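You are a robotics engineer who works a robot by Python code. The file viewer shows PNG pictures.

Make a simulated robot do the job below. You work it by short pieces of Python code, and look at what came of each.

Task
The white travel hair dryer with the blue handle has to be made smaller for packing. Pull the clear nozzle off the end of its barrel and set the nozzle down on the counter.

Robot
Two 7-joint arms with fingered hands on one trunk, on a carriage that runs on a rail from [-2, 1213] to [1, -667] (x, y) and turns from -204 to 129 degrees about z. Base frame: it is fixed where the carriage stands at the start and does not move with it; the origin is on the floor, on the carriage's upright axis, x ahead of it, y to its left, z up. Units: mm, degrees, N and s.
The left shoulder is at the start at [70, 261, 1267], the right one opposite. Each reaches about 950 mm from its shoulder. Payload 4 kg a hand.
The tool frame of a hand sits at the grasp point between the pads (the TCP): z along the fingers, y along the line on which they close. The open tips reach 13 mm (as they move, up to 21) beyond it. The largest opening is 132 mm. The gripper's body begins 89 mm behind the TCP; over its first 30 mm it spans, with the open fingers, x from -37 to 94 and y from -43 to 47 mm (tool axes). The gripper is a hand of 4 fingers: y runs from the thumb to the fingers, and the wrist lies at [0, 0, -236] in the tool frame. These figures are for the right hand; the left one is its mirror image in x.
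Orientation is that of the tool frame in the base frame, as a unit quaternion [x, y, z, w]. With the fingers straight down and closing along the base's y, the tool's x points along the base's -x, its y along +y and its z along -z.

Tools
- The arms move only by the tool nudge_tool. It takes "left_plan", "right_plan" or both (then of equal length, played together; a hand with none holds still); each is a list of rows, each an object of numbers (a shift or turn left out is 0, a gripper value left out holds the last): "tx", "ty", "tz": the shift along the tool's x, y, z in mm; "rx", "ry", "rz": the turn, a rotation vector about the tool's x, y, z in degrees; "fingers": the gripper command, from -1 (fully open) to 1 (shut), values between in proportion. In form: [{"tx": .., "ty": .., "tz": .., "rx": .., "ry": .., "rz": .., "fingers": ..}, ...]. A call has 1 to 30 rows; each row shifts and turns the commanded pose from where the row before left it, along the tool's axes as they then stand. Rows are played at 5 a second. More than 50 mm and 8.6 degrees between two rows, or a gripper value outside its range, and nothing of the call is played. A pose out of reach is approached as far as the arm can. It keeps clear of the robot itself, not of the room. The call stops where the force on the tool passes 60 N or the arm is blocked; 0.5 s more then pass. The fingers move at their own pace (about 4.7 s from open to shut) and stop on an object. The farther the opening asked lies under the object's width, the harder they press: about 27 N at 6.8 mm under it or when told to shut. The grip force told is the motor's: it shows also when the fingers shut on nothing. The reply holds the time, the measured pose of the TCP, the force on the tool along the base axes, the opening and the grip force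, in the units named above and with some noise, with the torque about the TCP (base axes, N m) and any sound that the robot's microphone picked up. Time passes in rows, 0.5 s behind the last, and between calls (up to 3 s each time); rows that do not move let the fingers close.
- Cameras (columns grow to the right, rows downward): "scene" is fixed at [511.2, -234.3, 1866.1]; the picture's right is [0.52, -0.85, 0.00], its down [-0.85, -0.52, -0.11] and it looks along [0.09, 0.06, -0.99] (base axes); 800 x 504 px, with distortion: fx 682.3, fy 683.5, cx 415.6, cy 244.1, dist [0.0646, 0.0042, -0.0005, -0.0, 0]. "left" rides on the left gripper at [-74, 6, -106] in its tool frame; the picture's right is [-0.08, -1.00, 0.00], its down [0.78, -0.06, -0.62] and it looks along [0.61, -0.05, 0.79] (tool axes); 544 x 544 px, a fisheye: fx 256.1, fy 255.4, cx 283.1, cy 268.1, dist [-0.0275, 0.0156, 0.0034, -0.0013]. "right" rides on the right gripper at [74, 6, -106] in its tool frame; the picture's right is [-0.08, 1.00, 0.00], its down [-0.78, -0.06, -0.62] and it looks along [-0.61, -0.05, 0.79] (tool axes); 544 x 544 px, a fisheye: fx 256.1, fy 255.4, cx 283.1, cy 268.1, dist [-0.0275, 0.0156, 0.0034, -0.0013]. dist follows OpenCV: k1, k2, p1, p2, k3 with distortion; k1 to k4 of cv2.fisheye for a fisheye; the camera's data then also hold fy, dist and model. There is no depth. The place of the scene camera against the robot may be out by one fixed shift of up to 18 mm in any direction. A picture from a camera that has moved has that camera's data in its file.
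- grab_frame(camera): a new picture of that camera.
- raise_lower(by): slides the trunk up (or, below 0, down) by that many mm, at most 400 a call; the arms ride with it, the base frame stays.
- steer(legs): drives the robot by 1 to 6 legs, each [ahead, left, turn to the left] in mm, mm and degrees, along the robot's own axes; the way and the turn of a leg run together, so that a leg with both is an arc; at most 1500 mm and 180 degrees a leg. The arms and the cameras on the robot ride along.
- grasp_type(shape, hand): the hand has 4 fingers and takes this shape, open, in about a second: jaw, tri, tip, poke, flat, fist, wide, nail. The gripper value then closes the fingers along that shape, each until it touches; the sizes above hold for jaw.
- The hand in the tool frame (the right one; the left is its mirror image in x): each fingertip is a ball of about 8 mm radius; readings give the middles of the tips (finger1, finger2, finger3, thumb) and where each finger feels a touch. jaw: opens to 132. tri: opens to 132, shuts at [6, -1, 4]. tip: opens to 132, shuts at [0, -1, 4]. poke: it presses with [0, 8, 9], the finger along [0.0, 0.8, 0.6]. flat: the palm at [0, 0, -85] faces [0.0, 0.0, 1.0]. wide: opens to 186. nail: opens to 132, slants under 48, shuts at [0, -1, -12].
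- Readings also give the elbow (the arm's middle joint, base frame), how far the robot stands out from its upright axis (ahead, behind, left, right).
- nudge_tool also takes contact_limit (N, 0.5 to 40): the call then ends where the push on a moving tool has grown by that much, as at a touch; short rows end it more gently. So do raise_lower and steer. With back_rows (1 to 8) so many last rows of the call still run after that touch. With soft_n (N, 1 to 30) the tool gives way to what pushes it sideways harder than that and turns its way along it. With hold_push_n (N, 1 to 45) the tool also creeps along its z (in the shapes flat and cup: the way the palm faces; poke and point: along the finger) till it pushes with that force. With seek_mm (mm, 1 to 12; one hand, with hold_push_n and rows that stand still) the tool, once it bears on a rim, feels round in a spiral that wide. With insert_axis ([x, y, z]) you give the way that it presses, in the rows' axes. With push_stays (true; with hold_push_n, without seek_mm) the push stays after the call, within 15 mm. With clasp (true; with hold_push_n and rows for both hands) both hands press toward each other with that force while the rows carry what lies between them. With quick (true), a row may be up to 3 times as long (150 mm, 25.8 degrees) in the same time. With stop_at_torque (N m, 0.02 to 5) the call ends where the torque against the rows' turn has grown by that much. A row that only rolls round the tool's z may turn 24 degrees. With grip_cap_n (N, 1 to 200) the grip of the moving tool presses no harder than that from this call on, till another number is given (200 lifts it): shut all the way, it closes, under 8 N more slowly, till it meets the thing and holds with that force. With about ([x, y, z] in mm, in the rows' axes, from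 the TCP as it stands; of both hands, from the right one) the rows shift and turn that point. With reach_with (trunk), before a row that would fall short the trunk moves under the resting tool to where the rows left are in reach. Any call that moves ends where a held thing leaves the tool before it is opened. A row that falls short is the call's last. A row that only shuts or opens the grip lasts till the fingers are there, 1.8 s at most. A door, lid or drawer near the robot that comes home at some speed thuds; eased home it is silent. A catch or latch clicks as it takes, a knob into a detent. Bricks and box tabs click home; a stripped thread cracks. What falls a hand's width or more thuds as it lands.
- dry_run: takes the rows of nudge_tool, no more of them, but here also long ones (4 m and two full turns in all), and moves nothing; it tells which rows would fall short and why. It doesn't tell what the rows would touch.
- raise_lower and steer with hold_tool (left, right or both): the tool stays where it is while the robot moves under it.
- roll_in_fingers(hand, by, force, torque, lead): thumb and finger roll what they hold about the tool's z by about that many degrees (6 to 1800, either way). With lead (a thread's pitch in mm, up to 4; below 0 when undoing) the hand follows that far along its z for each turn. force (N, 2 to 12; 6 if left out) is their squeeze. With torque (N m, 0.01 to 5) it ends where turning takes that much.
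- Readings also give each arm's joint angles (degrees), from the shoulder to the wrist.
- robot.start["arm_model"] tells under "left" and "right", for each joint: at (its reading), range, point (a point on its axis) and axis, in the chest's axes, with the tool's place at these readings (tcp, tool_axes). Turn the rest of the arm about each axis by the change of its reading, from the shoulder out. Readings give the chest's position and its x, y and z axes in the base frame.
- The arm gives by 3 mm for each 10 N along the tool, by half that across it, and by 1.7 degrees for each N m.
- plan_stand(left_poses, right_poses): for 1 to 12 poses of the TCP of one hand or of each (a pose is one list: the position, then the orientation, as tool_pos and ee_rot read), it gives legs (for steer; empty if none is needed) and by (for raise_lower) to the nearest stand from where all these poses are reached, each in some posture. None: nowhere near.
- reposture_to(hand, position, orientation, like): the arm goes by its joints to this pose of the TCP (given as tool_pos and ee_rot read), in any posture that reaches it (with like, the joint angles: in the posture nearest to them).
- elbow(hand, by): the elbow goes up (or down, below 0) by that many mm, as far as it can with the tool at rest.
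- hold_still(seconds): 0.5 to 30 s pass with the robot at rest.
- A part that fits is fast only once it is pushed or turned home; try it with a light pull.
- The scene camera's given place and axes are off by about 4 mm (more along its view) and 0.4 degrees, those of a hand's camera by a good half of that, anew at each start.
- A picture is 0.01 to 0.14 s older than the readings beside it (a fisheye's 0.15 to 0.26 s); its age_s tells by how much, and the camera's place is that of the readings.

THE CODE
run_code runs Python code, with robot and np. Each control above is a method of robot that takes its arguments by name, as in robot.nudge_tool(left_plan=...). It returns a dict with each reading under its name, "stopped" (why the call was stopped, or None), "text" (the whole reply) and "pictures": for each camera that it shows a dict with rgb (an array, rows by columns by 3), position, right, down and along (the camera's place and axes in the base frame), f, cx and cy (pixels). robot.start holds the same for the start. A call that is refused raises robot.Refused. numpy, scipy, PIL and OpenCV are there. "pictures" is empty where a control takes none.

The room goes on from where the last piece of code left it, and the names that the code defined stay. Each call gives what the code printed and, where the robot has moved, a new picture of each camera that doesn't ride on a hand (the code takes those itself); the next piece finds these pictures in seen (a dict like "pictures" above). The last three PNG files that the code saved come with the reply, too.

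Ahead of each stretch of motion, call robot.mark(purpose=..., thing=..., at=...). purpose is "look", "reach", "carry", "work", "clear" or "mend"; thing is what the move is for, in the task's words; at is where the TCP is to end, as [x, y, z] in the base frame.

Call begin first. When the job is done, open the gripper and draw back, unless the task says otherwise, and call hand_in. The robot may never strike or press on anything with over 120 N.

Request:
begin()

```text
The code runs in /workdir/runs/start0.
t: 0.0
left_tool_pos: [409.4, 8.5, 1249.8]
left_ee_rot: [0.0, 1.0, 0.0, 0.0]
left_contact_force: [-0.8, 0.7, -0.2]
left_wrist_torque: [0.0, 0.01, 0.01]
left_gripper_width: 131.9
left_grasp_force: 0.2
left_shape: jaw
left_fingertips: [[-22.7, 74.2, 5.6], [-0.4, 74.1, 5.3], [23.1, 74.5, 5.3], [0.3, -76.1, 4.6]]
left_joint angles: [97.9, 12.6, -58.3, 117.1, 114.0, -115.2, -157.9]
left_elbow: [435.1, 316.2, 1331.5]
right_tool_pos: [460.0, -484.5, 1149.7]
right_ee_rot: [0.001, 1.0, 0.0, 0.0]
right_contact_force: [0.5, 0.0, -0.9]
right_wrist_torque: [-0.01, 0.03, -0.03]
right_gripper_width: 132.0
right_grasp_force: 0.1
right_shape: jaw
right_fingertips: [[23.1, 74.3, 5.2], [-0.1, 73.4, 5.6], [-23.6, 73.9, 5.0], [0.4, -75.0, 4.5]]
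right_joint angles: [-12.5, 141.0, -15.9, 101.4, -38.4, 58.7, 84.3]
right_elbow: [160.4, -500.9, 1538.1]
trunk travel left (down, up): [-744.0, 196.0]
robot x, y, heading: [0.4, -1.3, 0.0]
stands out: [510.0, 219.0, 1423.0, 877.0]
chest position: [0.0, -0.3, 1266.3]
chest axes: [[1.0, 0.0, 0.0], [0.0, 1.0, 0.0], [0.0, 0.0, 1.0]]
at 0 s; pictures: scene
```

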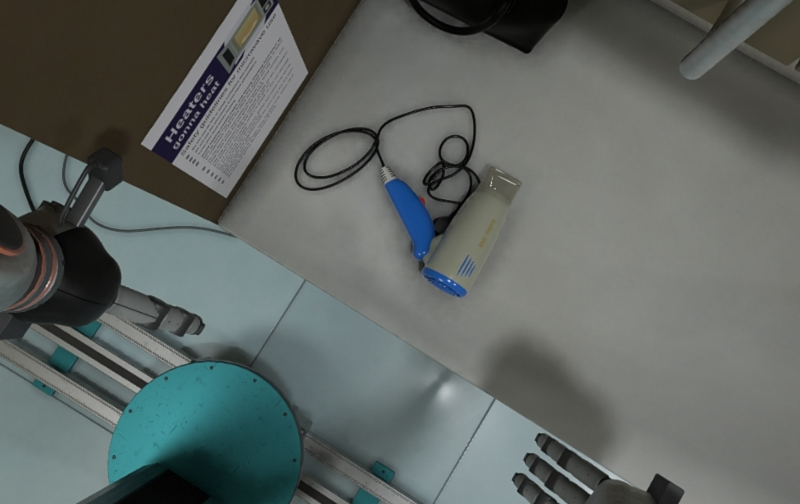

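```python
from PIL import Image
import cv2
print(robot.start.keys())
for k,v in robot.start.items():
    if k not in('pictures',): print(k, v)
P={}
for c in ['scene','left','right']:
    r=robot.grab_frame(camera=c)
    p=r['pictures'][c]; P[c]=p
    print(c,{k:v for k,v in p.items() if k!='rgb'})
    Image.fromarray(p['rgb']).save(f'{c}0.png')
im=Image.fromarray(P['scene']['rgb']).crop((350,130,560,320)).resize((1050,950),Image.BICUBIC); im.save('z.png')
Image.fromarray(P['left']['rgb']).resize((1088,1088),Image.BICUBIC).save('l.png')
Image.fromarray(P['right']['rgb']).resize((1088,1088),Image.BICUBIC).save('r.png')
```

```text
dict_keys(['stopped', 'text', 't', 'left_tool_pos', 'left_ee_rot', 'left_contact_force', 'left_wrist_torque', 'left_gripper_width', 'left_grasp_force', 'left_shape', 'left_fingertips', 'left_joint angles', 'left_elbow', 'right_tool_pos', 'right_ee_rot', 'right_contact_force', 'right_wrist_torque', 'right_gripper_width', 'right_grasp_force', 'right_shape', 'right_fingertips', 'right_joint angles', 'right_elbow', 'trunk travel left (down, up)', 'robot x, y, heading', 'stands out', 'chest position', 'chest axes', 'pictures', 'arm_model'])
stopped None
text t: 0.0
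left_tool_pos: [409.4, 8.5, 1249.8]
left_ee_rot: [0.0, 1.0, 0.0, 0.0]
left_contact_force: [-0.8, 0.7, -0.2]
left_wrist_torque: [0.0, 0.01, 0.01]
left_gripper_width: 131.9
left_grasp_force: 0.2
left_shape: jaw
left_fingertips: [[-22.7, 74.2, 5.6], [-0.4, 74.1, 5.3], [23.1, 74.5, 5.3], [0.3, -76.1, 4.6]]
left_joint angles: [97.9, 12.6, -58.3, 117.1, 114.0, -115.2, -157.9]
left_elbow: [435.1, 316.2, 1331.5]
right_tool_pos: [460.0, -484.5, 1149.7]
right_ee_rot: [0.001, 1.0, 0.0, 0.0]
right_contact_force: [0.5, 0.0, -0.9]
right_wrist_torque: [-0.01, 0.03, -0.03]
right_gripper_width: 132.0
right_grasp_force: 0.1
right_shape: jaw
right_fingertips: [[23.1, 74.3, 5.2], [-0.1, 73.4, 5.6], [-23.6, 73.9, 5.0], [0.4, -75.0, 4.5]]
right_joint angles: [-12.5, 141.0, -15.9, 101.4, -38.4, 58.7, 84.3]
right_elbow: [160.4, -500.9, 1538.1]
trunk travel left (down, up): [-744.0, 196.0]
robot x, y, heading: [0.4, -1.3, 0.0]
stands out: [510.0, 219.0, 1423.0, 877.0]
chest position: [0.0, -0.3, 1266.3]
chest axes: [[1.0, 0.0, 0.0], [0.0, 1.0, 0.0], [0.0, 0.0, 1.0]]
t 0.0
left_tool_pos [409.4, 8.5, 1249.8]
left_ee_rot [0.0, 1.0, 0.0, 0.0]
left_contact_force [-0.8, 0.7, -0.2]
left_wrist_torque [0.0, 0.01, 0.01]
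left_gripper_width 131.9
left_grasp_force 0.2
left_shape jaw
left_fingertips [[-22.7, 74.2, 5.6], [-0.4, 74.1, 5.3], [23.1, 74.5, 5.3], [0.3, -76.1, 4.6]]
left_joint angles [97.9, 12.6, -58.3, 117.1, 114.0, -115.2, -157.9]
left_elbow [435.1, 316.2, 1331.5]
right_tool_pos [460.0, -484.5, 1149.7]
right_ee_rot [0.001, 1.0, 0.0, 0.0]
right_contact_force [0.5, 0.0, -0.9]
right_wrist_torque [-0.01, 0.03, -0.03]
right_gripper_width 132.0
right_grasp_force 0.1
right_shape jaw
right_fingertips [[23.1, 74.3, 5.2], [-0.1, 73.4, 5.6], [-23.6, 73.9, 5.0], [0.4, -75.0, 4.5]]
right_joint angles [-12.5, 141.0, -15.9, 101.4, -38.4, 58.7, 84.3]
right_elbow [160.4, -500.9, 1538.1]
trunk travel left (down, up) [-744.0, 196.0]
robot x, y, heading [0.4, -1.3, 0.0]
stands out [510.0, 219.0, 1423.0, 877.0]
chest position [0.0, -0.3, 1266.3]
chest axes [[1.0, 0.0, 0.0], [0.0, 1.0, 0.0], [0.0, 0.0, 1.0]]
arm_model {'left': {'at': [97.91, 12.6, -58.28, 117.09, 114.01, -115.17, -157.87], 'range': [[-66.0, 170.0], [-23.0, 147.0], [-147.0, 147.0], [2.0, 144.0], [-164.0, 164.0], [-115.0, 115.0], [-172.0, 172.0]], 'point': [[70.0, 187.9, 0.0], [70.0, 261.0, 0.0], [178.1, 285.4, 15.0], [433.7, 316.3, 67.1], [426.2, 221.9, 123.6], [409.5, 9.1, 219.2], [409.5, 9.1, 164.2]], 'axis': [[0.0, -1.0, 0.0], [-0.1376, 0.0, 0.9905], [-0.9666, -0.2182, -0.1342], [0.2306, -0.5131, -0.8267], [0.341, 0.8384, -0.4253], [-0.9263, 0.3767, -0.0001], [-0.0001, 0.0, 1.0]], 'slides': [False, False, False, False, False, False, False], 'tcp': [409.6, 9.1, -17.2], 'tool_axes': [[-1.0, -0.0001, -0.0001], [-0.0001, 1.0, 0.0], [0.0001, 0.0, -1.0]]}, 'right': {'at': [-12.55, 141.05, -15.87, 101.39, -38.4, 58.72, 84.34], 'range': [[-66.0, 170.0], [-23.0, 147.0], [-147.0, 147.0], [2.0, 144.0], [-164.0, 164.0], [-115.0, 115.0], [-172.0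, 172.0]], 'point': [[70.0, -188.0, 0.0], [70.0, -261.1, 0.0], [88.9, -331.3, 84.8], [161.2, -502.0, 271.0], [261.9, -531.5, 237.1], [459.4, -486.0, 120.5], [459.4, -486.0, 65.5]], 'axis': [[0.0, -1.0, 0.0], [-0.9761, 0.0, 0.2172], [0.1689, -0.6287, 0.7591], [0.3982, 0.7481, 0.5309], [0.8505, -0.0843, -0.5192], [0.0987, 0.9951, 0.0], [0.0, 0.0, -1.0]], 'slides': [False, False, False, False, False, False, False], 'tcp': [459.4, -486.0, -115.9], 'tool_axes': [[-1.0, 0.0001, 0.0], [0.0001, 1.0, 0.0], [0.0, 0.0, -1.0]]}}
scene {'position': array([ 511.2, -234.3, 1866.1]), 'right': array([ 0.519 , -0.8547,  0.    ]), 'down': array([-0.8496, -0.5159, -0.1093]), 'along': array([ 0.0934,  0.0567, -0.994 ]), 'f': 682.3, 'cx': 415.6, 'cy': 244.1, 'fy': 683.5, 'dist': array([ 0.0646,  0.0042, -0.0005, -0.    ,  0.    ]), 'model': 'radial', 'age_s': 0.042}
left {'position': array([ 482.9,   14.2, 1355.3]), 'right': array([ 7.69e-02, -9.97e-01,  1.00e-04]), 'down': array([-0.7852, -0.0606,  0.6163]), 'along': array([-0.6144, -0.0474, -0.7875]), 'f': 256.1, 'cx': 283.1, 'cy': 268.1, 'fy': 255.4, 'dist': array([-0.0275,  0.0156,  0.0034, -0.0013]), 'model': 'fisheye', 'age_s': 0.21}
right {'position': array([ 386.2, -479.8, 1256.4]), 'right': array([ 7.680e-02,  9.971e-01, -7.000e-04]), 'down': array([ 0.7843, -0.0599,  0.6174]), 'along': array([ 0.6155, -0.048 , -0.7866]), 'f': 256.1, 'cx': 283.1, 'cy': 268.1, 'fy': 255.4, 'dist': array([-0.0275,  0.0156,  0.0034, -0.0013]), 'model': 'fisheye', 'age_s': 0.231}
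at 0 s; pictures: z.png, l.png, r.png
```

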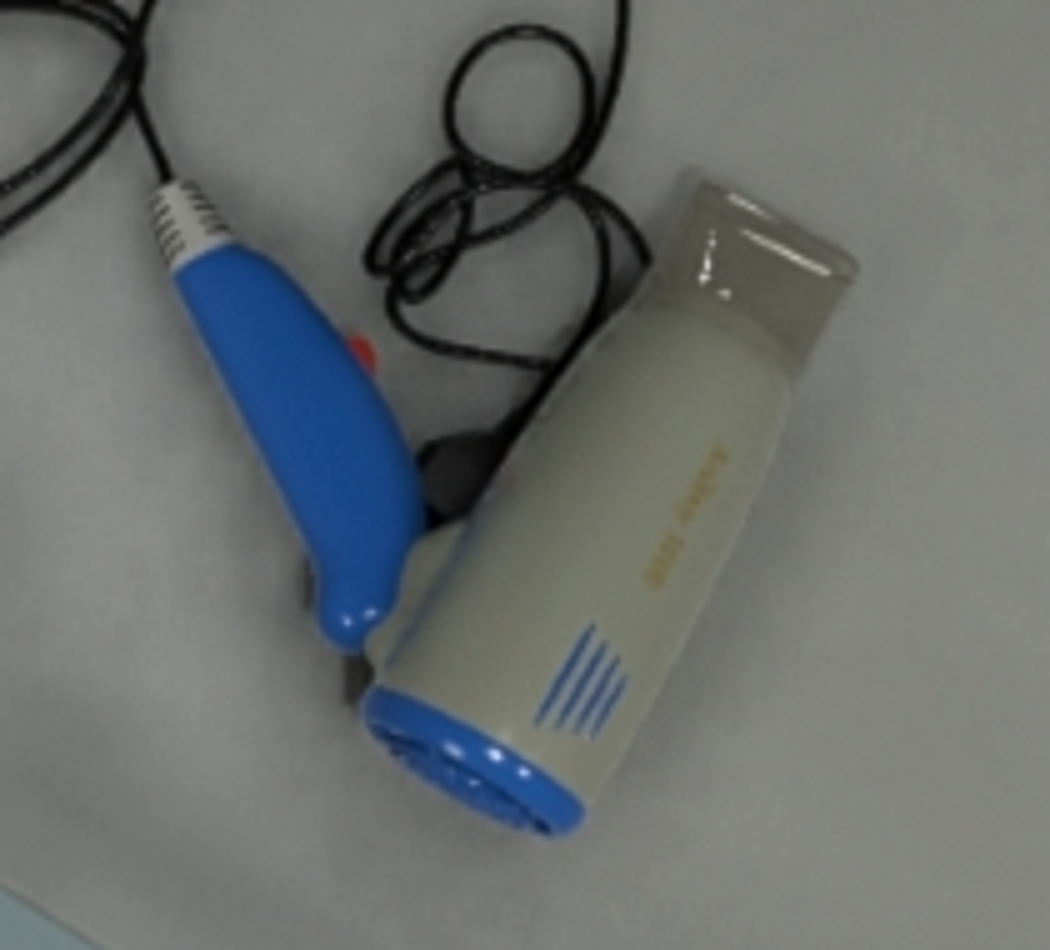

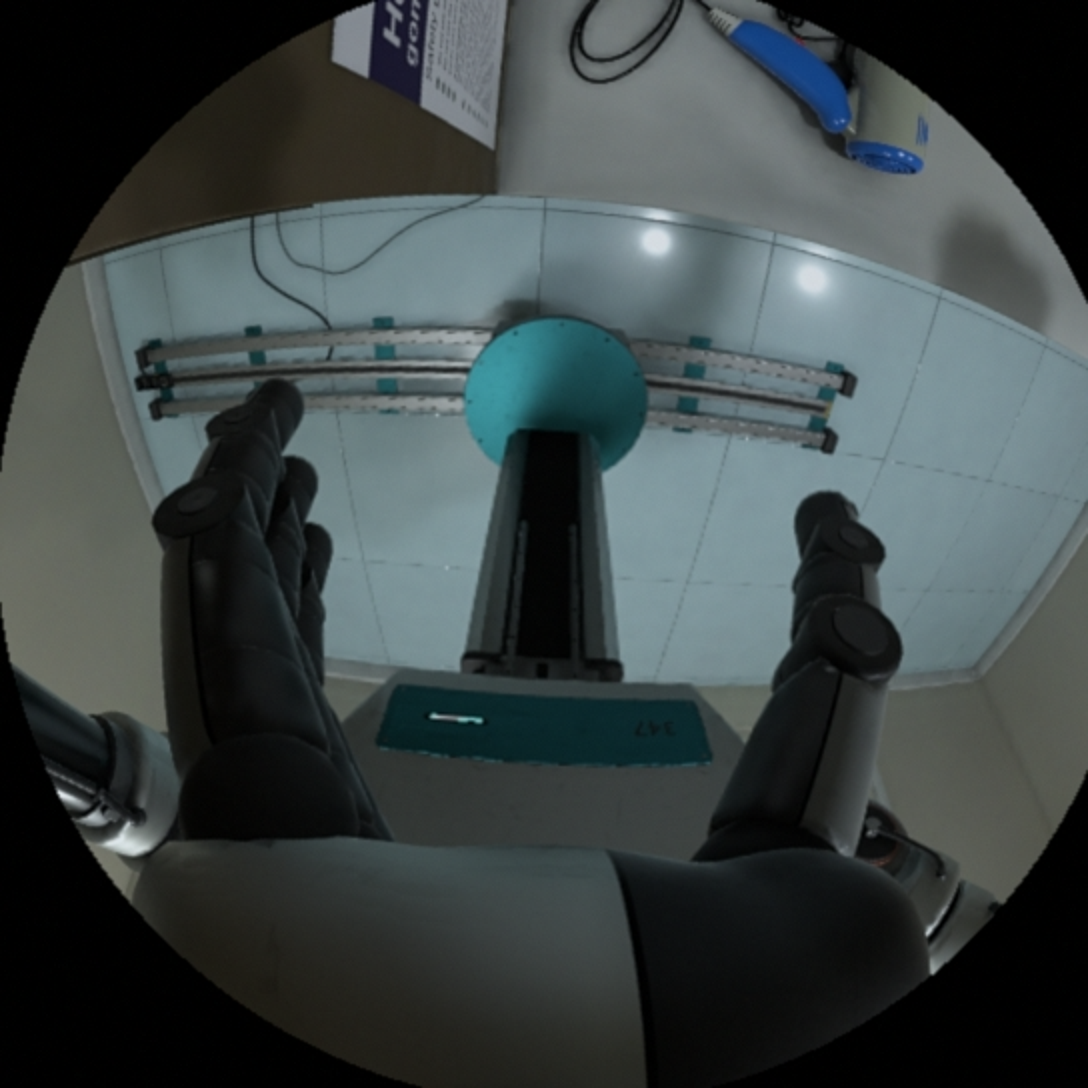

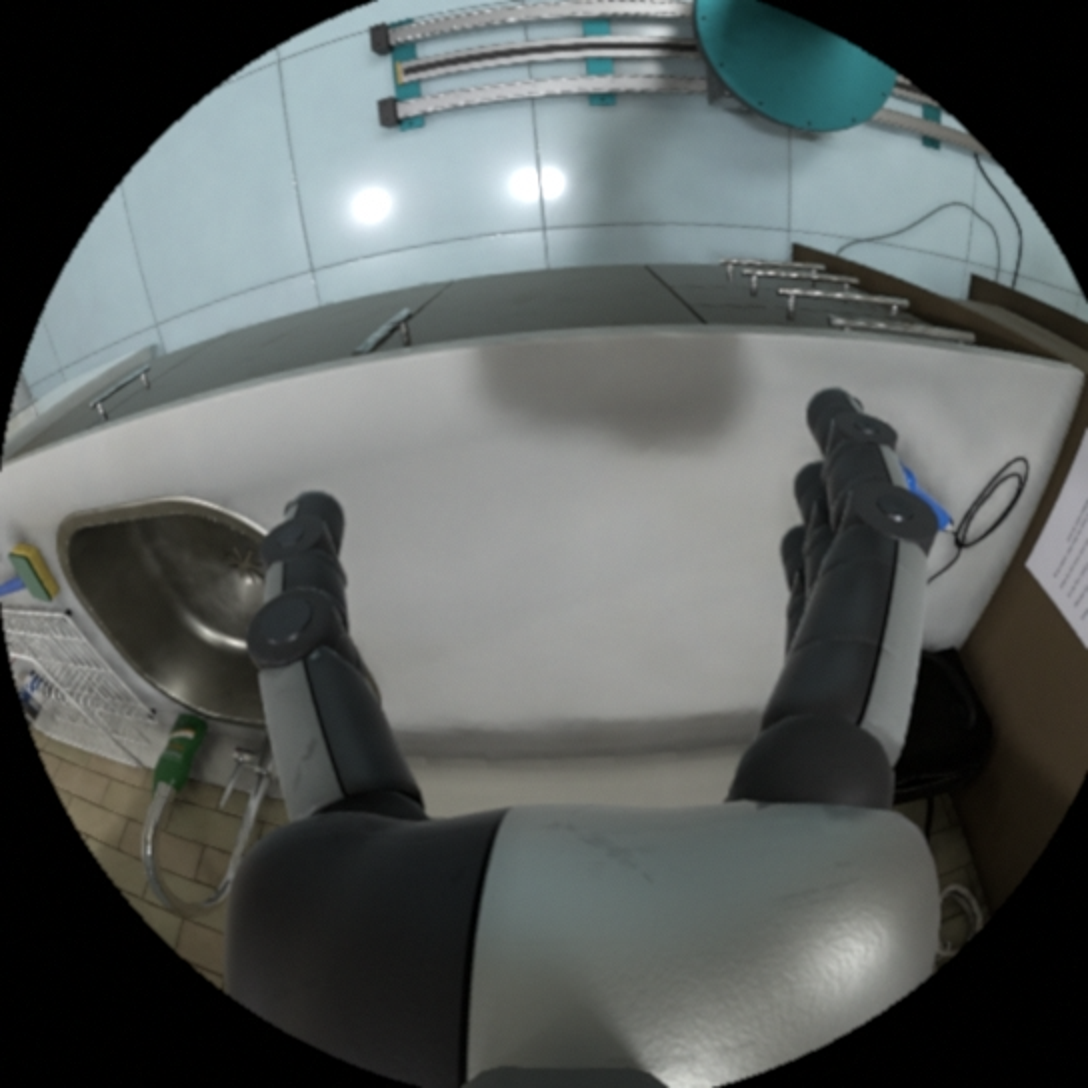

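```python
from scipy.spatial.transform import Rotation as Rot, Slerp
def Kmat(p): return np.array([[p['f'],0,p['cx']],[0,p['fy'],p['cy']],[0,0,1.]])
def Rc(p): return np.stack([p['right'],p['down'],p['along']],1)
def ray(p,u,v):
    pt=np.array([[[u,v]]],float)
    if p['model']=='fisheye':
        x=(u-p['cx'])/p['f']; y=(v-p['cy'])/p['fy']; td=np.hypot(x,y); th=td; k=p['dist']
        for i in range(30):
            f=th*(1+k[0]*th**2+k[1]*th**4+k[2]*th**6+k[3]*th**8)-td
            th-=f/(1+3*k[0]*th**2+5*k[1]*th**4+7*k[2]*th**6+9*k[3]*th**8)
        d=np.array([np.sin(th)*x/td,np.sin(th)*y/td,np.cos(th)])
    else:
        n=cv2.undistortPoints(pt,Kmat(p),np.array(p['dist']))[0,0]; d=np.array([n[0],n[1],1])
    d=Rc(p)@d
    return np.array(p['position'],float),d/np.linalg.norm(d)
def proj(p,X):
    X=np.atleast_2d(X).astype(float); c=(X-p['position'])@Rc(p)
    if p['model']=='fisheye':
        r=np.hypot(c[:,0],c[:,1]); th=np.arctan2(r,c[:,2]); k=p['dist']
        td=th*(1+k[0]*th**2+k[1]*th**4+k[2]*th**6+k[3]*th**8)
        return np.stack([p['cx']+p['f']*td*c[:,0]/r,p['cy']+p['fy']*td*c[:,1]/r],1)
    return cv2.projectPoints(c,np.zeros(3),np.zeros(3),Kmat(p),np.array(p['dist']))[0][:,0]
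def tri(rays):
    A=np.zeros((3,3));b=np.zeros(3)
    for o,d in rays:
        M=np.eye(3)-np.outer(d,d);A+=M;b+=M@o
    X=np.linalg.solve(A,b)
    return X.round(1),[round(float(np.linalg.norm(np.cross(X-o,d))),1) for o,d in rays]
def onz(p,u,v,z):
    o,d=ray(p,u,v); return (o+d*(z-o[2])/d[2]).round(1)
def crop(p,box,s,name,gain=1):
    a=np.clip(p['rgb'].astype(float)*gain,0,255).astype(np.uint8)
    Image.fromarray(a).crop(box).resize(((box[2]-box[0])*s,(box[3]-box[1])*s),Image.BICUBIC).save(name)
def avg(c,n=8):
    ps=[robot.grab_frame(camera=c)['pictures'][c] for i in range(n)]
    p=dict(ps[-1]); p['rgb']=np.mean([q['rgb'] for q in ps],0).round().astype(np.uint8)
    for k in ['position','right','down','along']: p[k]=np.mean([q[k] for q in ps],0)
    return p
S0,L0,R0=avg('scene'),avg('left'),avg('right')
print('corner',tri([ray(S0,217,223),ray(L0,248,96.5),ray(R0,540,186)]))
print('poster1',tri([ray(S0,227,197.5),ray(L0,247,74.5)]))
print('poster2',tri([ray(S0,141,143.5),ray(L0,166,30)]))
print('poster3',tri([ray(S0,308,72),ray(R0,513,282)]))
print('cord root',tri([ray(S0,383.5,166),ray(L0,355,6)]))
print('hinge',tri([ray(S0,419,257),ray(L0,419,63)]))
print('grille',tri([ray(S0,442,285),ray(L0,442,80)]))
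print('stripes',tri([ray(S0,466,266),ray(L0,461,65)]))
crop(L0,(340,0,490,110),7,'l.png',1.4)
crop(S0,(450,150,540,230),12,'z.png',1.5)
crop(S0,(0,0,800,504),2,'s.png',1.4)
```

```text
corner (array([486.1,  77.4, 887.1]), [6.8, 2.5, 5.0])
poster1 (array([520.4,  69.2, 951.8]), [1.7, 1.7])
poster2 (array([ 517.9,   65.7, 1244. ]), [0.0, 0.0])
poster3 (array([733.7,  76.3, 921.8]), [3.5, 3.5])
cord root (array([671.4, -84. , 920. ]), [0.3, 0.3])
hinge (array([ 588.2, -193.8,  945.8]), [3.3, 3.3])
grille (array([ 572.4, -239.9,  949.3]), [3.9, 3.9])
stripes (array([ 606.9, -253.9,  977. ]), [2.7, 2.7])
at 0 s; pictures: l.png, z.png, s.png
```

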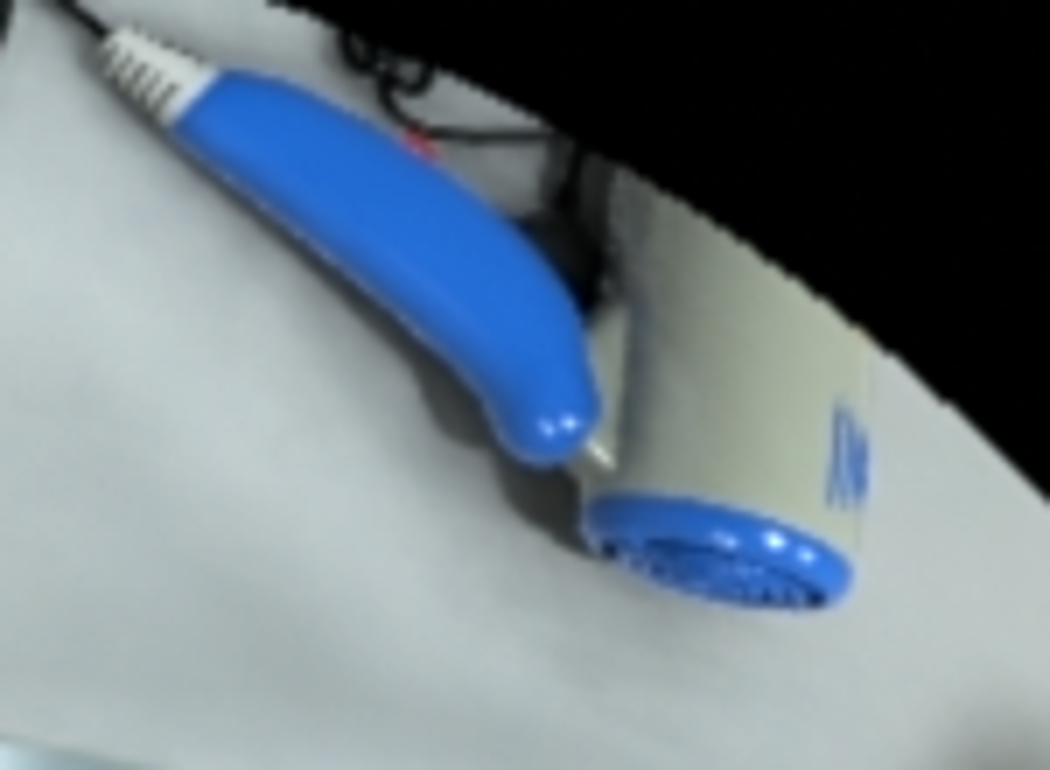

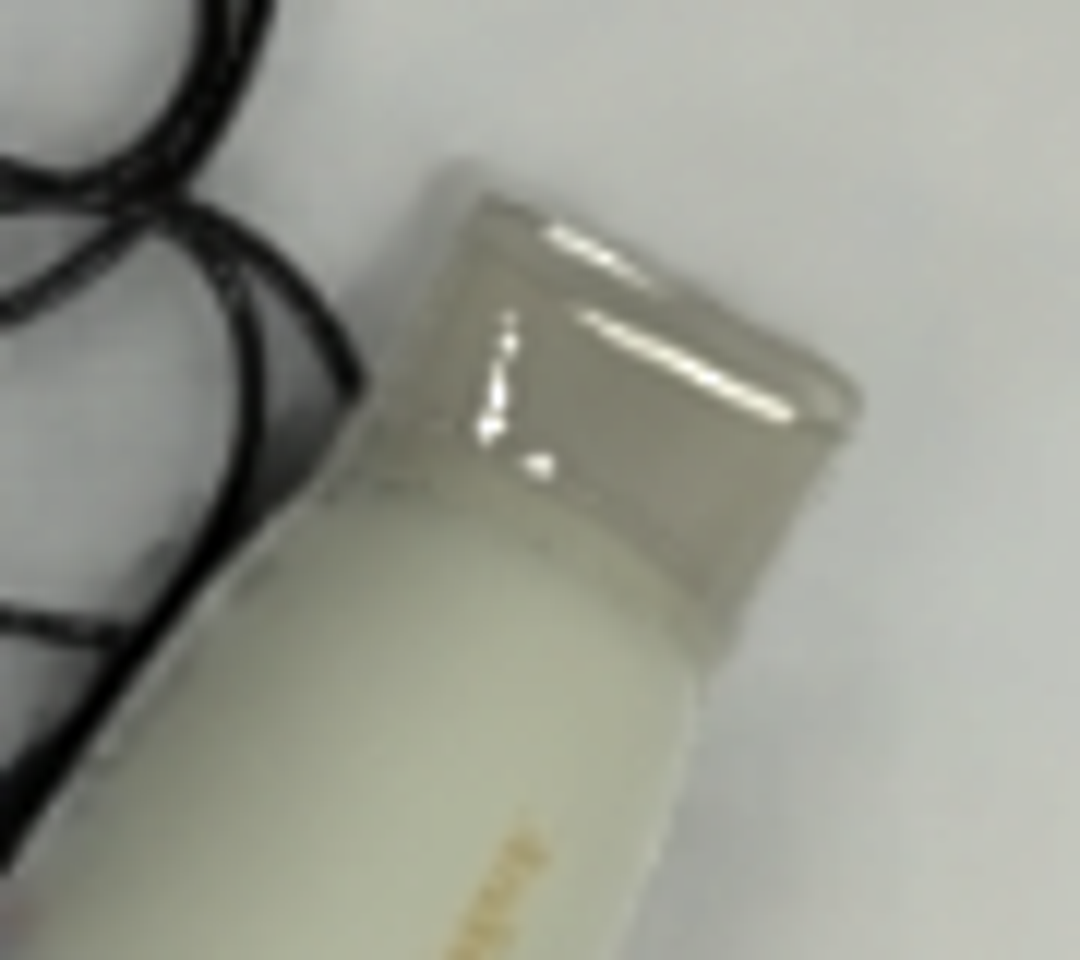

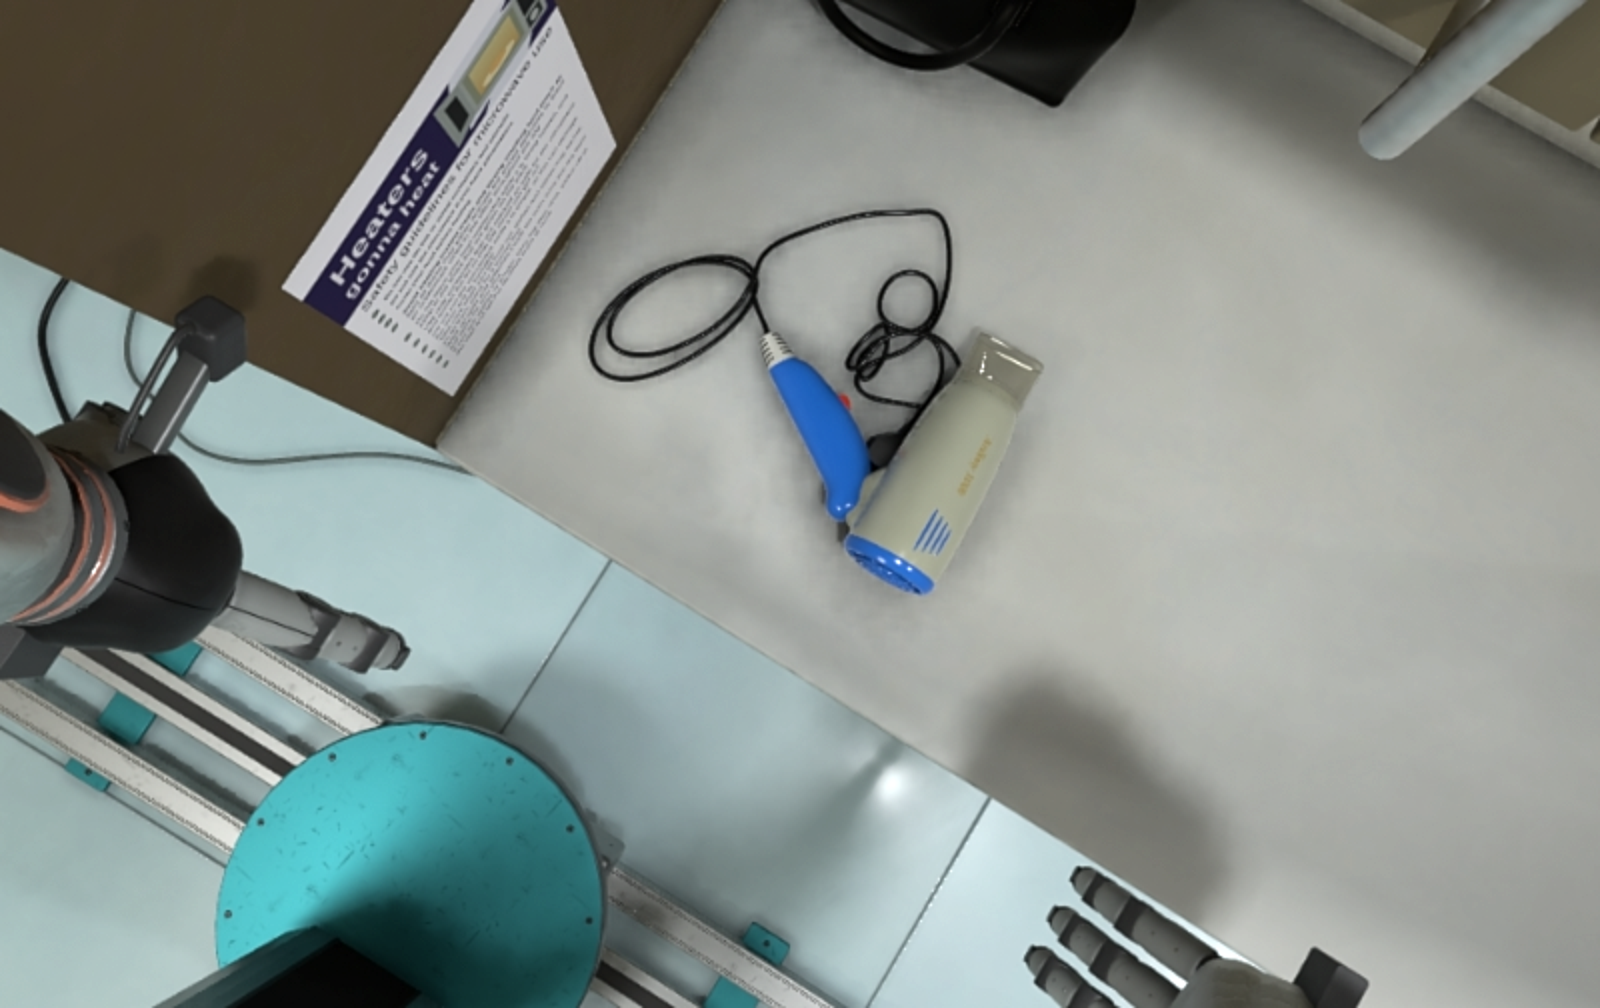

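```python
from PIL import ImageDraw
st=robot.start
def tipsW(r,h):
    return np.array(r[h+'_tool_pos'])+Rot.from_quat(r[h+'_ee_rot']).apply(r[h+'_fingertips'])
def overlay(p,box,s,name=None,pts=(),lines=(),gain=1.3,col=(255,0,0)):
    a=np.clip(p['rgb'].astype(float)*gain,0,255).astype(np.uint8)
    im=Image.fromarray(a).crop(box).resize(((box[2]-box[0])*s,(box[3]-box[1])*s),Image.BICUBIC)
    d=ImageDraw.Draw(im)
    f=lambda X:(proj(p,X)+0.5-np.array(box[:2]))*s
    for X in pts:
        u,v=f(X)[0]; d.ellipse([u-3,v-3,u+3,v+3],outline=col)
    for L in lines:
        d.line([tuple(q) for q in f(np.array(L))],fill=col,width=1)
    if name: im.save(name)
    return im
def ballring(p,X,r=8):
    d=X-p['position'];d/=np.linalg.norm(d);a=np.cross(d,[1,0.1,0]);a/=np.linalg.norm(a);b=np.cross(d,a)
    return [X+r*(np.cos(t)*a+np.sin(t)*b) for t in np.linspace(0,2*np.pi,25)]
tr,tl=tipsW(st,'right'),tipsW(st,'left')
a=overlay(S0,(495,415,595,504),7,pts=tr,lines=[ballring(S0,X) for X in tr])
b=overlay(S0,(130,280,230,369),7,pts=tl,lines=[ballring(S0,X) for X in tl])
im=Image.new('RGB',(1400,623));im.paste(a,(0,0));im.paste(b,(700,0));im.save('a.png')
overlay(R0,(0,0,544,544),2,'r.png',pts=list(tr)+[onz(S0,690,70,z) for z in range(900,1600,100)],lines=[ballring(R0,X) for X in tr])
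print([onz(S0,690,70,z) for z in range(900,1600,100)])
def ortho(p,z,xr,yr,s,name,gain=1.4,step=20):
    xs=np.arange(xr[1],xr[0],-1/s); ys=np.arange(yr[1],yr[0],-1/s)
    X,Y=np.meshgrid(xs,ys,indexing='ij'); pts=np.stack([X.ravel(),Y.ravel(),np.full(X.size,z)],1)
    c=(pts-p['position'])@Rc(p)
    if p['model']=='fisheye': uv=proj(p,pts)
    else:
        x=c[:,0]/c[:,2];y=c[:,1]/c[:,2];r2=x*x+y*y;k=p['dist'];g=1+k[0]*r2+k[1]*r2**2
        uv=np.stack([p['cx']+p['f']*(x*g+2*k[2]*x*y),p['cy']+p['fy']*(y*g+k[2]*(r2+2*y*y))],1)
    uv=uv.astype(np.float32).reshape(*X.shape,2)
    a=cv2.remap(np.clip(p['rgb']*float(gain),0,255).astype(np.uint8),uv[...,0],uv[...,1],cv2.INTER_CUBIC)
    im=Image.fromarray(a);d=ImageDraw.Draw(im,'RGBA')
    for x in range(int(np.ceil(xr[0]/step)*step),xr[1],step):
        d.line([(0,(xr[1]-x)*s),(im.width,(xr[1]-x)*s)],fill=(255,0,0,50));d.text((2,(xr[1]-x)*s),str(x),fill=(160,0,0))
    for y in range(int(np.ceil(yr[0]/step)*step),yr[1],step):
        d.line([((yr[1]-y)*s,0),((yr[1]-y)*s,im.height)],fill=(255,0,0,50));d.text(((yr[1]-y)*s+2,2),str(y),fill=(160,0,0))
    if name: im.save(name)
    return im
ortho(S0,938,(540,820),(-340,-60),4,'o.png')
```

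```text
[array([1023.2, -386.8,  900. ]), array([ 970.2, -371. , 1000. ]), array([ 917.2, -355.3, 1100. ]), array([ 864.2, -339.5, 1200. ]), array([ 811.2, -323.7, 1300. ]), array([ 758.2, -307.9, 1400. ]), array([ 705.2, -292.1, 1500. ])]
at 0 s; pictures: a.png, r.png, o.png
```

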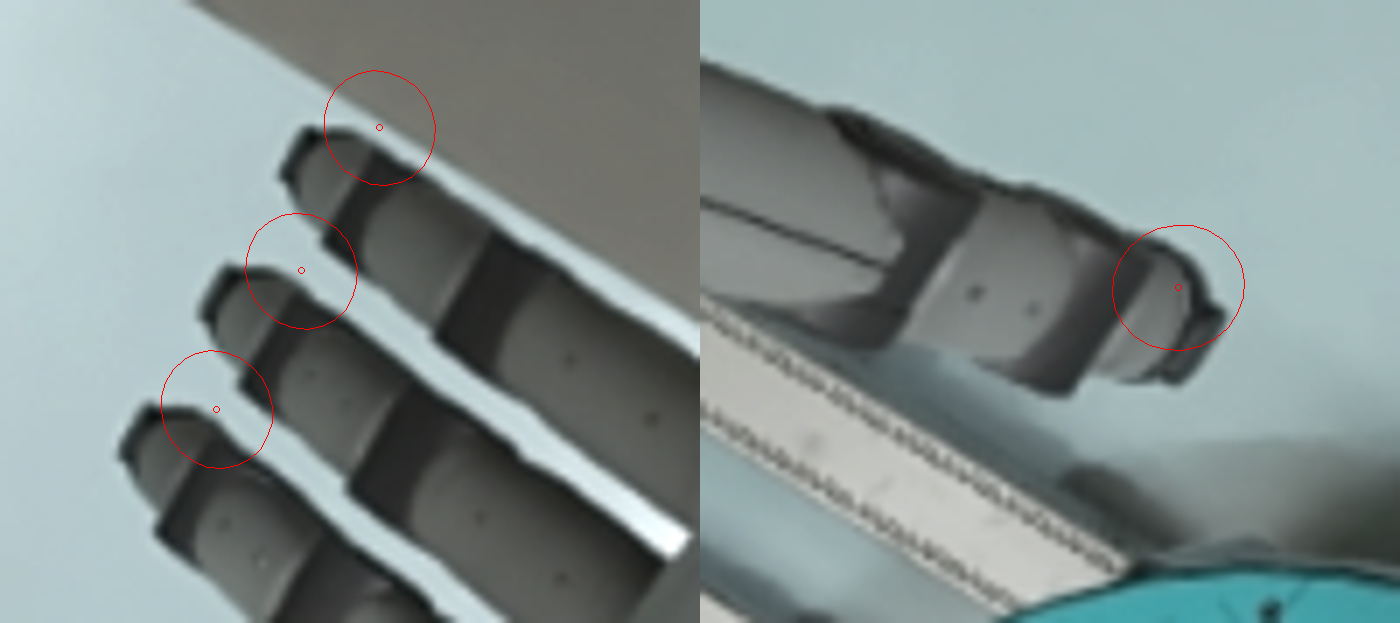

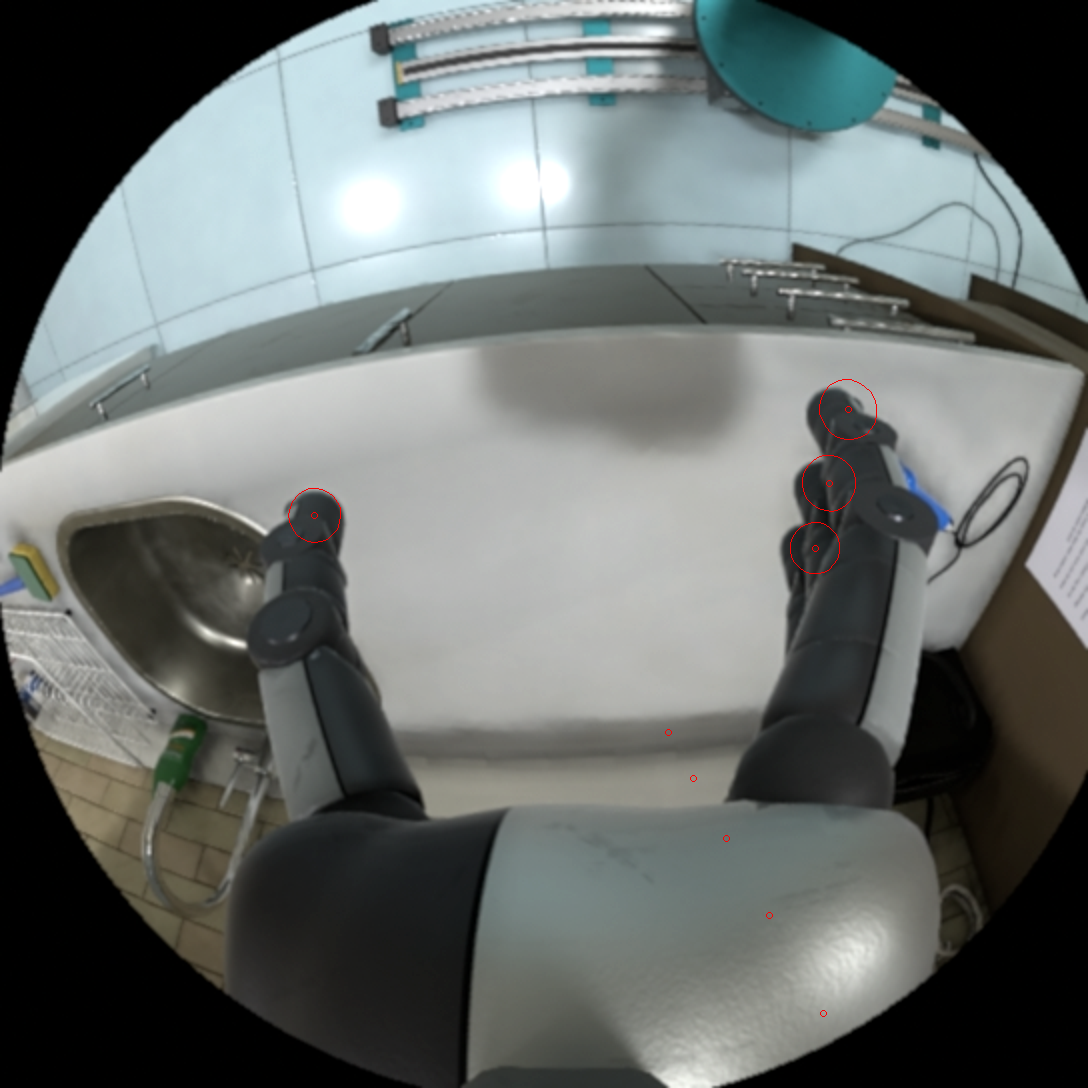

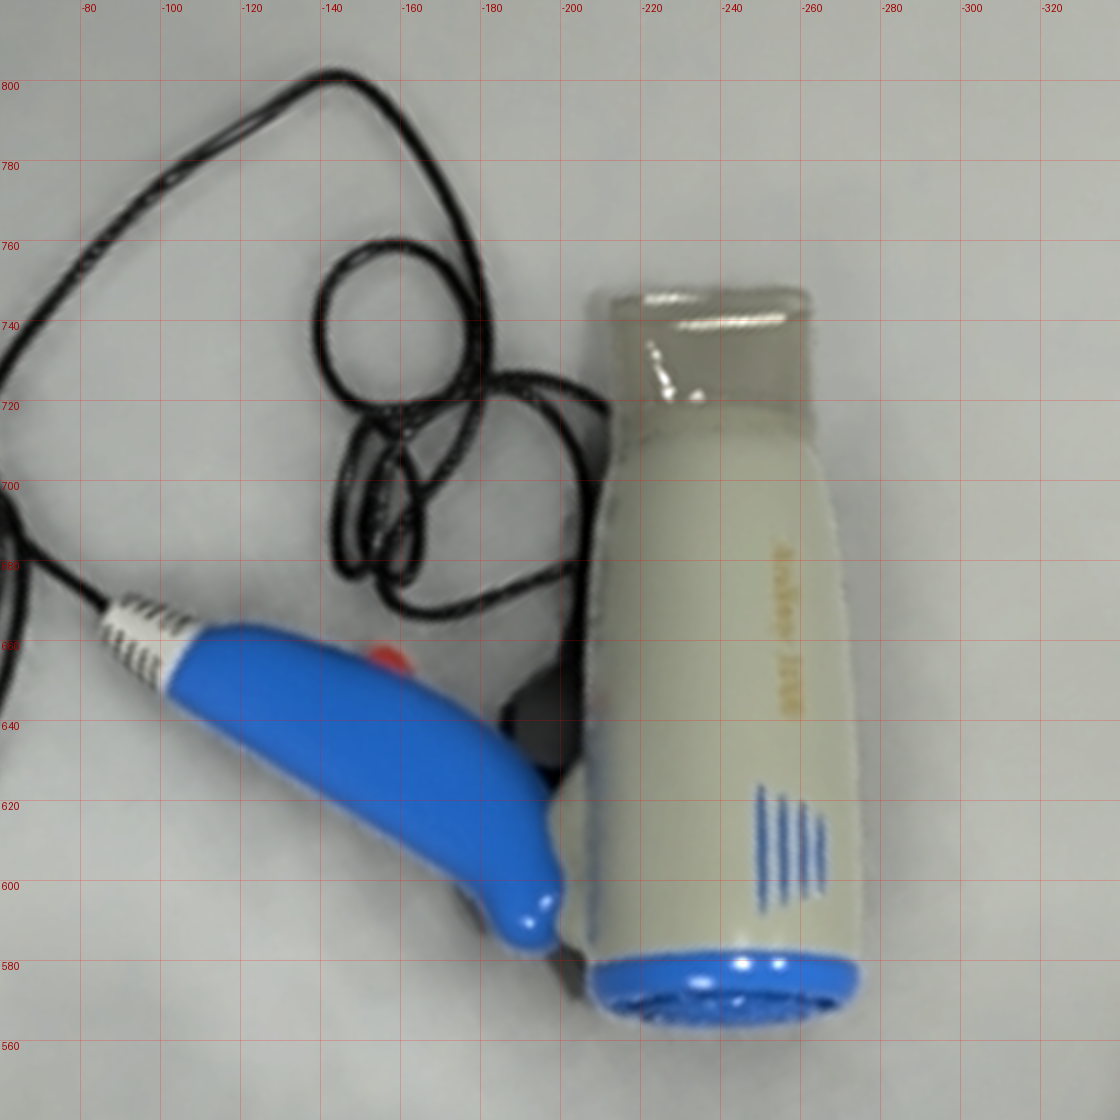

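```python
AM=st['arm_model']
def fk(h,q):
    m=AM[h];R=np.eye(3);t=np.zeros(3);pts=[];axs=[]
    for i in range(7):
        p=R@np.array(m['point'][i])+t;a=R@np.array(m['axis'][i]);a/=np.linalg.norm(a)
        pts.append(p);axs.append(a)
        Q=Rot.from_rotvec(a*np.radians(q[i]-m['at'][i])).as_matrix()
        R=Q@R;t=Q@(t-p)+p
    return R@np.array(m['tcp'])+t,R@np.array(m['tool_axes']).T,np.array(pts),np.array(axs)
def ik(h,q,pos,R,n=60,center=0.0):
    q=np.array(q,float);rg=np.array(AM[h]['range']);mid=rg.mean(1);half=(rg[:,1]-rg[:,0])/2
    for it in range(n):
        p,Rq,pts,ax=fk(h,q)
        e=np.r_[(pos-p)/300,Rot.from_matrix(R@Rq.T).as_rotvec()]
        J=np.vstack([np.cross(ax,p-pts).T/300,ax.T])
        Ji=J.T@np.linalg.inv(J@J.T+1e-3*np.eye(6))
        dq=Ji@e
        if center and it<n-5: dq+=(np.eye(7)-np.linalg.pinv(J)@J)@(-center*((q-mid)/half)**3)
        dq*=min(1,0.3/max(np.abs(dq).max(),1e-9))
        q=np.clip(q+np.degrees(dq),rg[:,0],rg[:,1])
        if not center and np.linalg.norm(e)<1e-3: break
    return q,np.linalg.norm(e),pts
def Rz(a): return Rot.from_euler('z',a,degrees=True).as_matrix()
def Ry(a): return Rot.from_euler('y',a,degrees=True).as_matrix()
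def Rx(a): return Rot.from_euler('x',a,degrees=True).as_matrix()
D=np.diag([-1.,1,-1])
def ori(yaw,lean): return Ry(-lean)@Rz(yaw)@D
print(ori(180,38).round(2))
def quat(R): return list(Rot.from_matrix(R).as_quat())
pl=np.array([668,-243,935.]);pr=np.array([735,-241,935.])
for yawr,leanl,leanr in [(180,38,5),(0,45,0)]:
    r=robot.plan_stand(left_poses=[list(pl)+quat(ori(180,leanl)),list(pl+[-60,0,100])+quat(ori(180,leanl))],right_poses=[list(pr+d)+quat(ori(yawr,leanr)) for d in ([0,0,0],[0,0,100],[40,0,0],[0,-110,-10])])
    print(r['text'])
for y0,hd,dz in [(-300,15,0),(-400,25,0),(-400,25,-80),(-450,35,0),(-500,35,0),(-350,25,0)]:
    print('stand',y0,hd,dz)
    c=np.array([0,y0,1266.3+dz]);Q=Rz(hd)
    for h,p,yaws,lean in [('left',pl,[180,-180],38),('right',pr+[35,0,0],[0,180,-180],3)]:
        for yaw in yaws:
            q=np.array(AM[h]['at']);p0=Q@np.array(AM[h]['tcp'])+c;worst=0
            for s in np.linspace(0,1,16):
                q,e,pts=ik(h,q,Q.T@(p0+(p-p0)*s-c),Q.T@ori(hd+(yaw-hd)*s,lean*s),n=12,center=0.05);worst=max(worst,e)
            print('  ',h,yaw,q.round(),round(worst,3),'elbow',(Q@pts[3]+c).round())
print('panel edge',[ (lambda o,d:(o+d*(70-o[1])/d[1]).round())(*ray(S0,u,v)) for u,v in [(217,223),(100,170),(0,124)]])
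print(robot.dry_run(right_plan=[{'tx':-100}]))
```

```text
[[ 0.79 -0.    0.62]
 [-0.   -1.    0.  ]
 [ 0.62 -0.   -0.79]]
legs: [[0.5, -298.4, 0.0], [0.0, 0.0, 30.0]]
by: -100.0
legs: [[0.5, -298.4, 0.0], [0.0, 0.0, 30.0]]
by: -100.0
stand -300 15 0
   left 180 [ 69.   2. -95.  87.  32. -73. -11.] 0.0 elbow [ 341.   46. 1132.]
   left -180 [ 108.  -17. -142.   68.  -94.   32. -172.] 1.924 elbow [ 362.  -65. 1352.]
   right 0 [-66. 147.  40.  53. -48.  58. 130.] 1.0 elbow [ 478. -635. 1376.]
   right 180 [-66. 147.  41.  53. -49.  58. -50.] 1.001 elbow [ 478. -634. 1376.]
   right -180 [-64. 147.  -4. 104.  82.   8. 172.] 1.246 elbow [ 471. -656. 1376.]
stand -400 25 0
   left 180 [ 68.   1. -92.  83.  34. -67. -24.] 0.0 elbow [ 275.   -8. 1124.]
   left -180 [ 104.  -14. -138.   64.  -92.   29. -172.] 2.052 elbow [ 318.  -84. 1330.]
   right 0 [-66. 147.  37.  50. -45.  58. 135.] 0.947 elbow [ 529. -648. 1375.]
   right 180 [-66. 147.  38.  50. -46.  59. -45.] 0.948 elbow [ 529. -647. 1375.]
   right -180 [-64. 147.  -7. 104.  82.   9. 172.] 1.243 elbow [ 526. -670. 1374.]
stand -400 25 -80
   left 180 [ 78.   3. -92.  88.  43. -71. -22.] 0.0 elbow [ 290.    8. 1106.]
   left -180 [ 109.   -8. -128.   68.  -90.   37. -172.] 2.402 elbow [ 304.  -55. 1288.]
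   right 0 [-66. 147.  44.  48. -50.  68. 135.] 0.817 elbow [ 529. -645. 1298.]
   right 180 [-66. 147.  45.  47. -51.  69. -44.] 0.818 elbow [ 529. -645. 1298.]
   right -180 [-56. 147.  -9. 107.  80.  12. 172.] 1.209 elbow [ 510. -679. 1333.]
stand -450 35 0
   left 180 [ 68.  -7. -91.  72.  38. -60. -35.] 0.0 elbow [ 230.  -67. 1127.]
   left -180 [  94.  -15. -125.   52.  -91.   33. -172.] 2.263 elbow [ 267.  -94. 1274.]
   right 0 [-66. 147.  31.  50. -40.  58. 136.] 0.723 elbow [ 565. -604. 1372.]
   right 180 [-66. 147.  32.  50. -42.  58. -44.] 0.726 elbow [ 565. -604. 1373.]
   right -180 [-64. 147. -14. 103.  80.  14. 172.] 1.172 elbow [ 565. -628. 1373.]
stand -500 35 0
   left 180 [ 67.  -3. -88.  73.  39. -59. -40.] 0.0 elbow [ 217.  -90. 1125.]
   left -180 [  93.   -9. -123.   53.  -91.   32. -172.] 2.282 elbow [ 255. -109. 1269.]
   right 0 [-66. 147.  32.  46. -39.  59. 137.] 0.93 elbow [ 565. -654. 1373.]
   right 180 [-66. 147.  33.  46. -41.  60. -43.] 0.934 elbow [ 565. -653. 1373.]
   right -180 [-65. 147. -12. 102.  81.  13. 172.] 1.307 elbow [ 567. -676. 1368.]
stand -350 25 0
   left 180 [ 68.  -5. -94.  79.  34. -68. -20.] 0.0 elbow [ 289.    6. 1128.]
   left -180 [ 103.  -19. -135.   60.  -92.   33. -172.] 2.034 elbow [ 323.  -66. 1319.]
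   right 0 [-66. 147.  35.  53. -45.  57. 132.] 0.762 elbow [ 529. -599. 1374.]
   right 180 [-66. 147.  36.  53. -46.  58. -48.] 0.764 elbow [ 529. -598. 1374.]
   right -180 [-63. 147. -10. 105.  81.  11. 172.] 1.127 elbow [ 525. -622. 1378.]
panel edge [array([482.,  70., 924.]), array([ 479.,   70., 1270.]), array([ 479.,   70., 1411.])]
{'stopped': None, 'text': 'every row is in reach\nright fingertips at the last pose, as now bent (base frame): [[536.0, -412.0, 1146.0], [559.0, -412.0, 1146.0], [582.0, -412.0, 1146.0], [559.0, -561.0, 1147.0]]', 'every row is in reach': '', 'right fingertips at the last pose, as now bent (base frame)': [[536.0, -412.0, 1146.0], [559.0, -412.0, 1146.0], [582.0, -412.0, 1146.0], [559.0, -561.0, 1147.0]], 'pictures': {}}
at 0 s; pictures: scene
```

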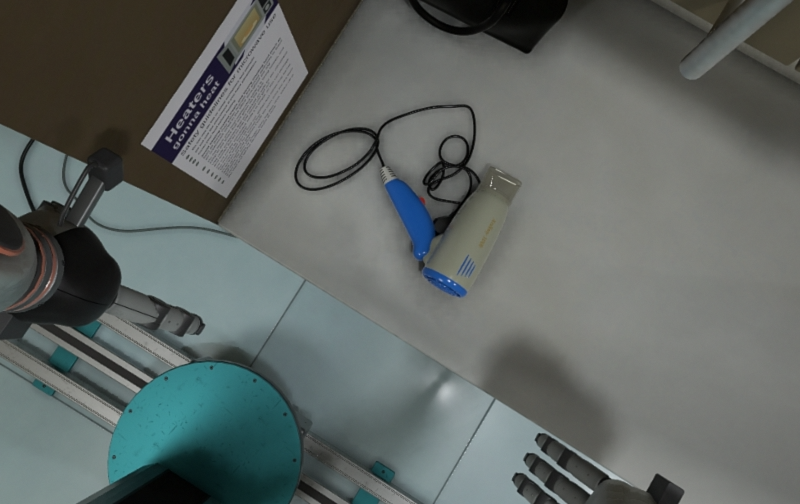

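```python
for y0,hd,dz in [(-300,20,-100),(-300,30,-100),(-350,25,-100),(-380,28,-100),(-380,28,0),(-420,32,-100),(-420,32,0)]:
    print('stand',y0,hd,dz)
    c=np.array([0,y0,1266.3+dz]);Q=Rz(hd)
    q=[68,1,-92,83,34,-67,-24]
    for p,lean in [(pl+[-40,0,90],38),(pl,38)]:
        q,e,pts=ik('left',q,Q.T@(p-c),Q.T@ori(180,lean),n=80,center=0.1)
        print('   L',q.round(),round(e,3),'elbow',(Q@pts[3]+c).round())
    for q in ([100,10,-90,60,60,-90,0],[100,10,90,60,-60,90,0],[100,10,90,60,-60,-90,0]):
      for p,lean in [(pr+[35,0,0],8)]:
        q,e,pts=ik('right',q,Q.T@(p-c),Q.T@ori(180,lean),n=120,center=0.1)
        print('   R',q.round(),round(e,3),'elbow',(Q@pts[3]+c).round())
```

```text
stand -300 20 -100
   L [ 94.  -0. -93.  99.  56. -80.  -7.] 0.0 elbow [ 337.   67. 1189.]
   L [ 79.  -3. -92.  87.  43. -77. -14.] 0.0 elbow [ 337.   43. 1097.]
   R [  76.   20.  -66.   71.   64. -100.  155.] 0.0 elbow [ 521. -498. 1095.]
   R [114. -23. 138.  70.  56.  58. -99.] 0.054 elbow [ 423. -290. 1286.]
   R [  68.  -23.   27.   51.  -39. -105.  105.] 0.019 elbow [ 424. -283. 1064.]
stand -300 30 -100
   L [ 93. -13. -92.  88.  57. -76. -14.] 0.0 elbow [ 294.   43. 1186.]
   L [ 79. -17. -92.  75.  44. -72. -22.] 0.0 elbow [ 294.   11. 1097.]
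   R [ 76.  39. -68.  87.  70. -99. 163.] 0.0 elbow [ 558. -526. 1101.]
   R [ 115.  -22.  130.   86.   65.   56. -111.] 0.0 elbow [ 419. -225. 1298.]
   R [  71.  -23.   50.   64.  -59. -101.   91.] 0.043 elbow [ 424. -214. 1074.]
stand -350 25 -100
   L [ 92.   0. -91.  98.  55. -78. -13.] 0.0 elbow [ 303.   48. 1180.]
   L [ 78.  -4. -90.  86.  43. -74. -20.] 0.0 elbow [ 305.   19. 1092.]
   R [  75.   21.  -62.   71.   61. -102.  157.] 0.0 elbow [ 535. -506. 1085.]
   R [113. -23. 134.  71.  58.  59. -97.] 0.053 elbow [ 423. -303. 1281.]
   R [  70.  -23.   33.   50.  -44. -103.  107.] 0.033 elbow [ 425. -297. 1072.]
stand -380 28 -100
   L [ 91.   0. -90.  97.  55. -77. -17.] 0.0 elbow [ 282.   33. 1174.]
   L [ 78.  -4. -89.  84.  44. -73. -25.] 0.0 elbow [ 285.    2. 1089.]
   R [  73.   21.  -59.   70.   58. -104.  158.] 0.0 elbow [ 541. -507. 1078.]
   R [111. -23. 131.  71.  60.  61. -95.] 0.052 elbow [ 423. -311. 1274.]
   R [  72.  -23.   38.   49.  -49. -101.  108.] 0.04 elbow [ 425. -305. 1080.]
stand -380 28 0
   L [ 76.   0. -90.  94.  41. -76. -20.] 0.0 elbow [ 273.   26. 1177.]
   L [ 63.  -6. -86.  77.  30. -69. -30.] 0.0 elbow [ 262.  -24. 1102.]
   R [  57.   10.  -38.   63.   32. -103.  145.] 0.0 elbow [ 493. -464. 1087.]
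   R [100. -23. 129.  69.  67.  54. -97.] 0.061 elbow [ 436. -305. 1310.]
   R [ 64. -23.  38.  46. -47. -92. 110.] 0.0 elbow [ 413. -312. 1136.]
stand -420 32 -100
   L [ 90.  -0. -89.  94.  56. -74. -23.] 0.0 elbow [ 254.    9. 1167.]
   L [ 77.  -5. -88.  81.  45. -70. -30.] 0.0 elbow [ 260.  -26. 1086.]
   R [  71.   19.  -54.   68.   53. -106.  158.] 0.0 elbow [ 545. -506. 1067.]
   R [109. -23. 126.  70.  63.  63. -94.] 0.05 elbow [ 421. -320. 1262.]
   R [ 75. -23.  46.  47. -55. -98. 109.] 0.036 elbow [ 424. -316. 1095.]
stand -420 32 0
   L [ 76.  -0. -89.  92.  42. -73. -25.] 0.0 elbow [2.450e+02 1.000e+00 1.174e+03]
   L [ 63.  -7. -86.  74.  32. -66. -35.] 0.0 elbow [ 240.  -52. 1104.]
   R [  57.    8.  -33.   60.   26. -103.  145.] 0.0 elbow [ 493. -463. 1085.]
   R [ 98. -23. 124.  68.  71.  57. -95.] 0.06 elbow [ 432. -315. 1296.]
   R [ 67. -23.  45.  44. -53. -89. 111.] 0.0 elbow [ 415. -324. 1148.]
at 0 s; pictures: none, as the robot has not moved
```

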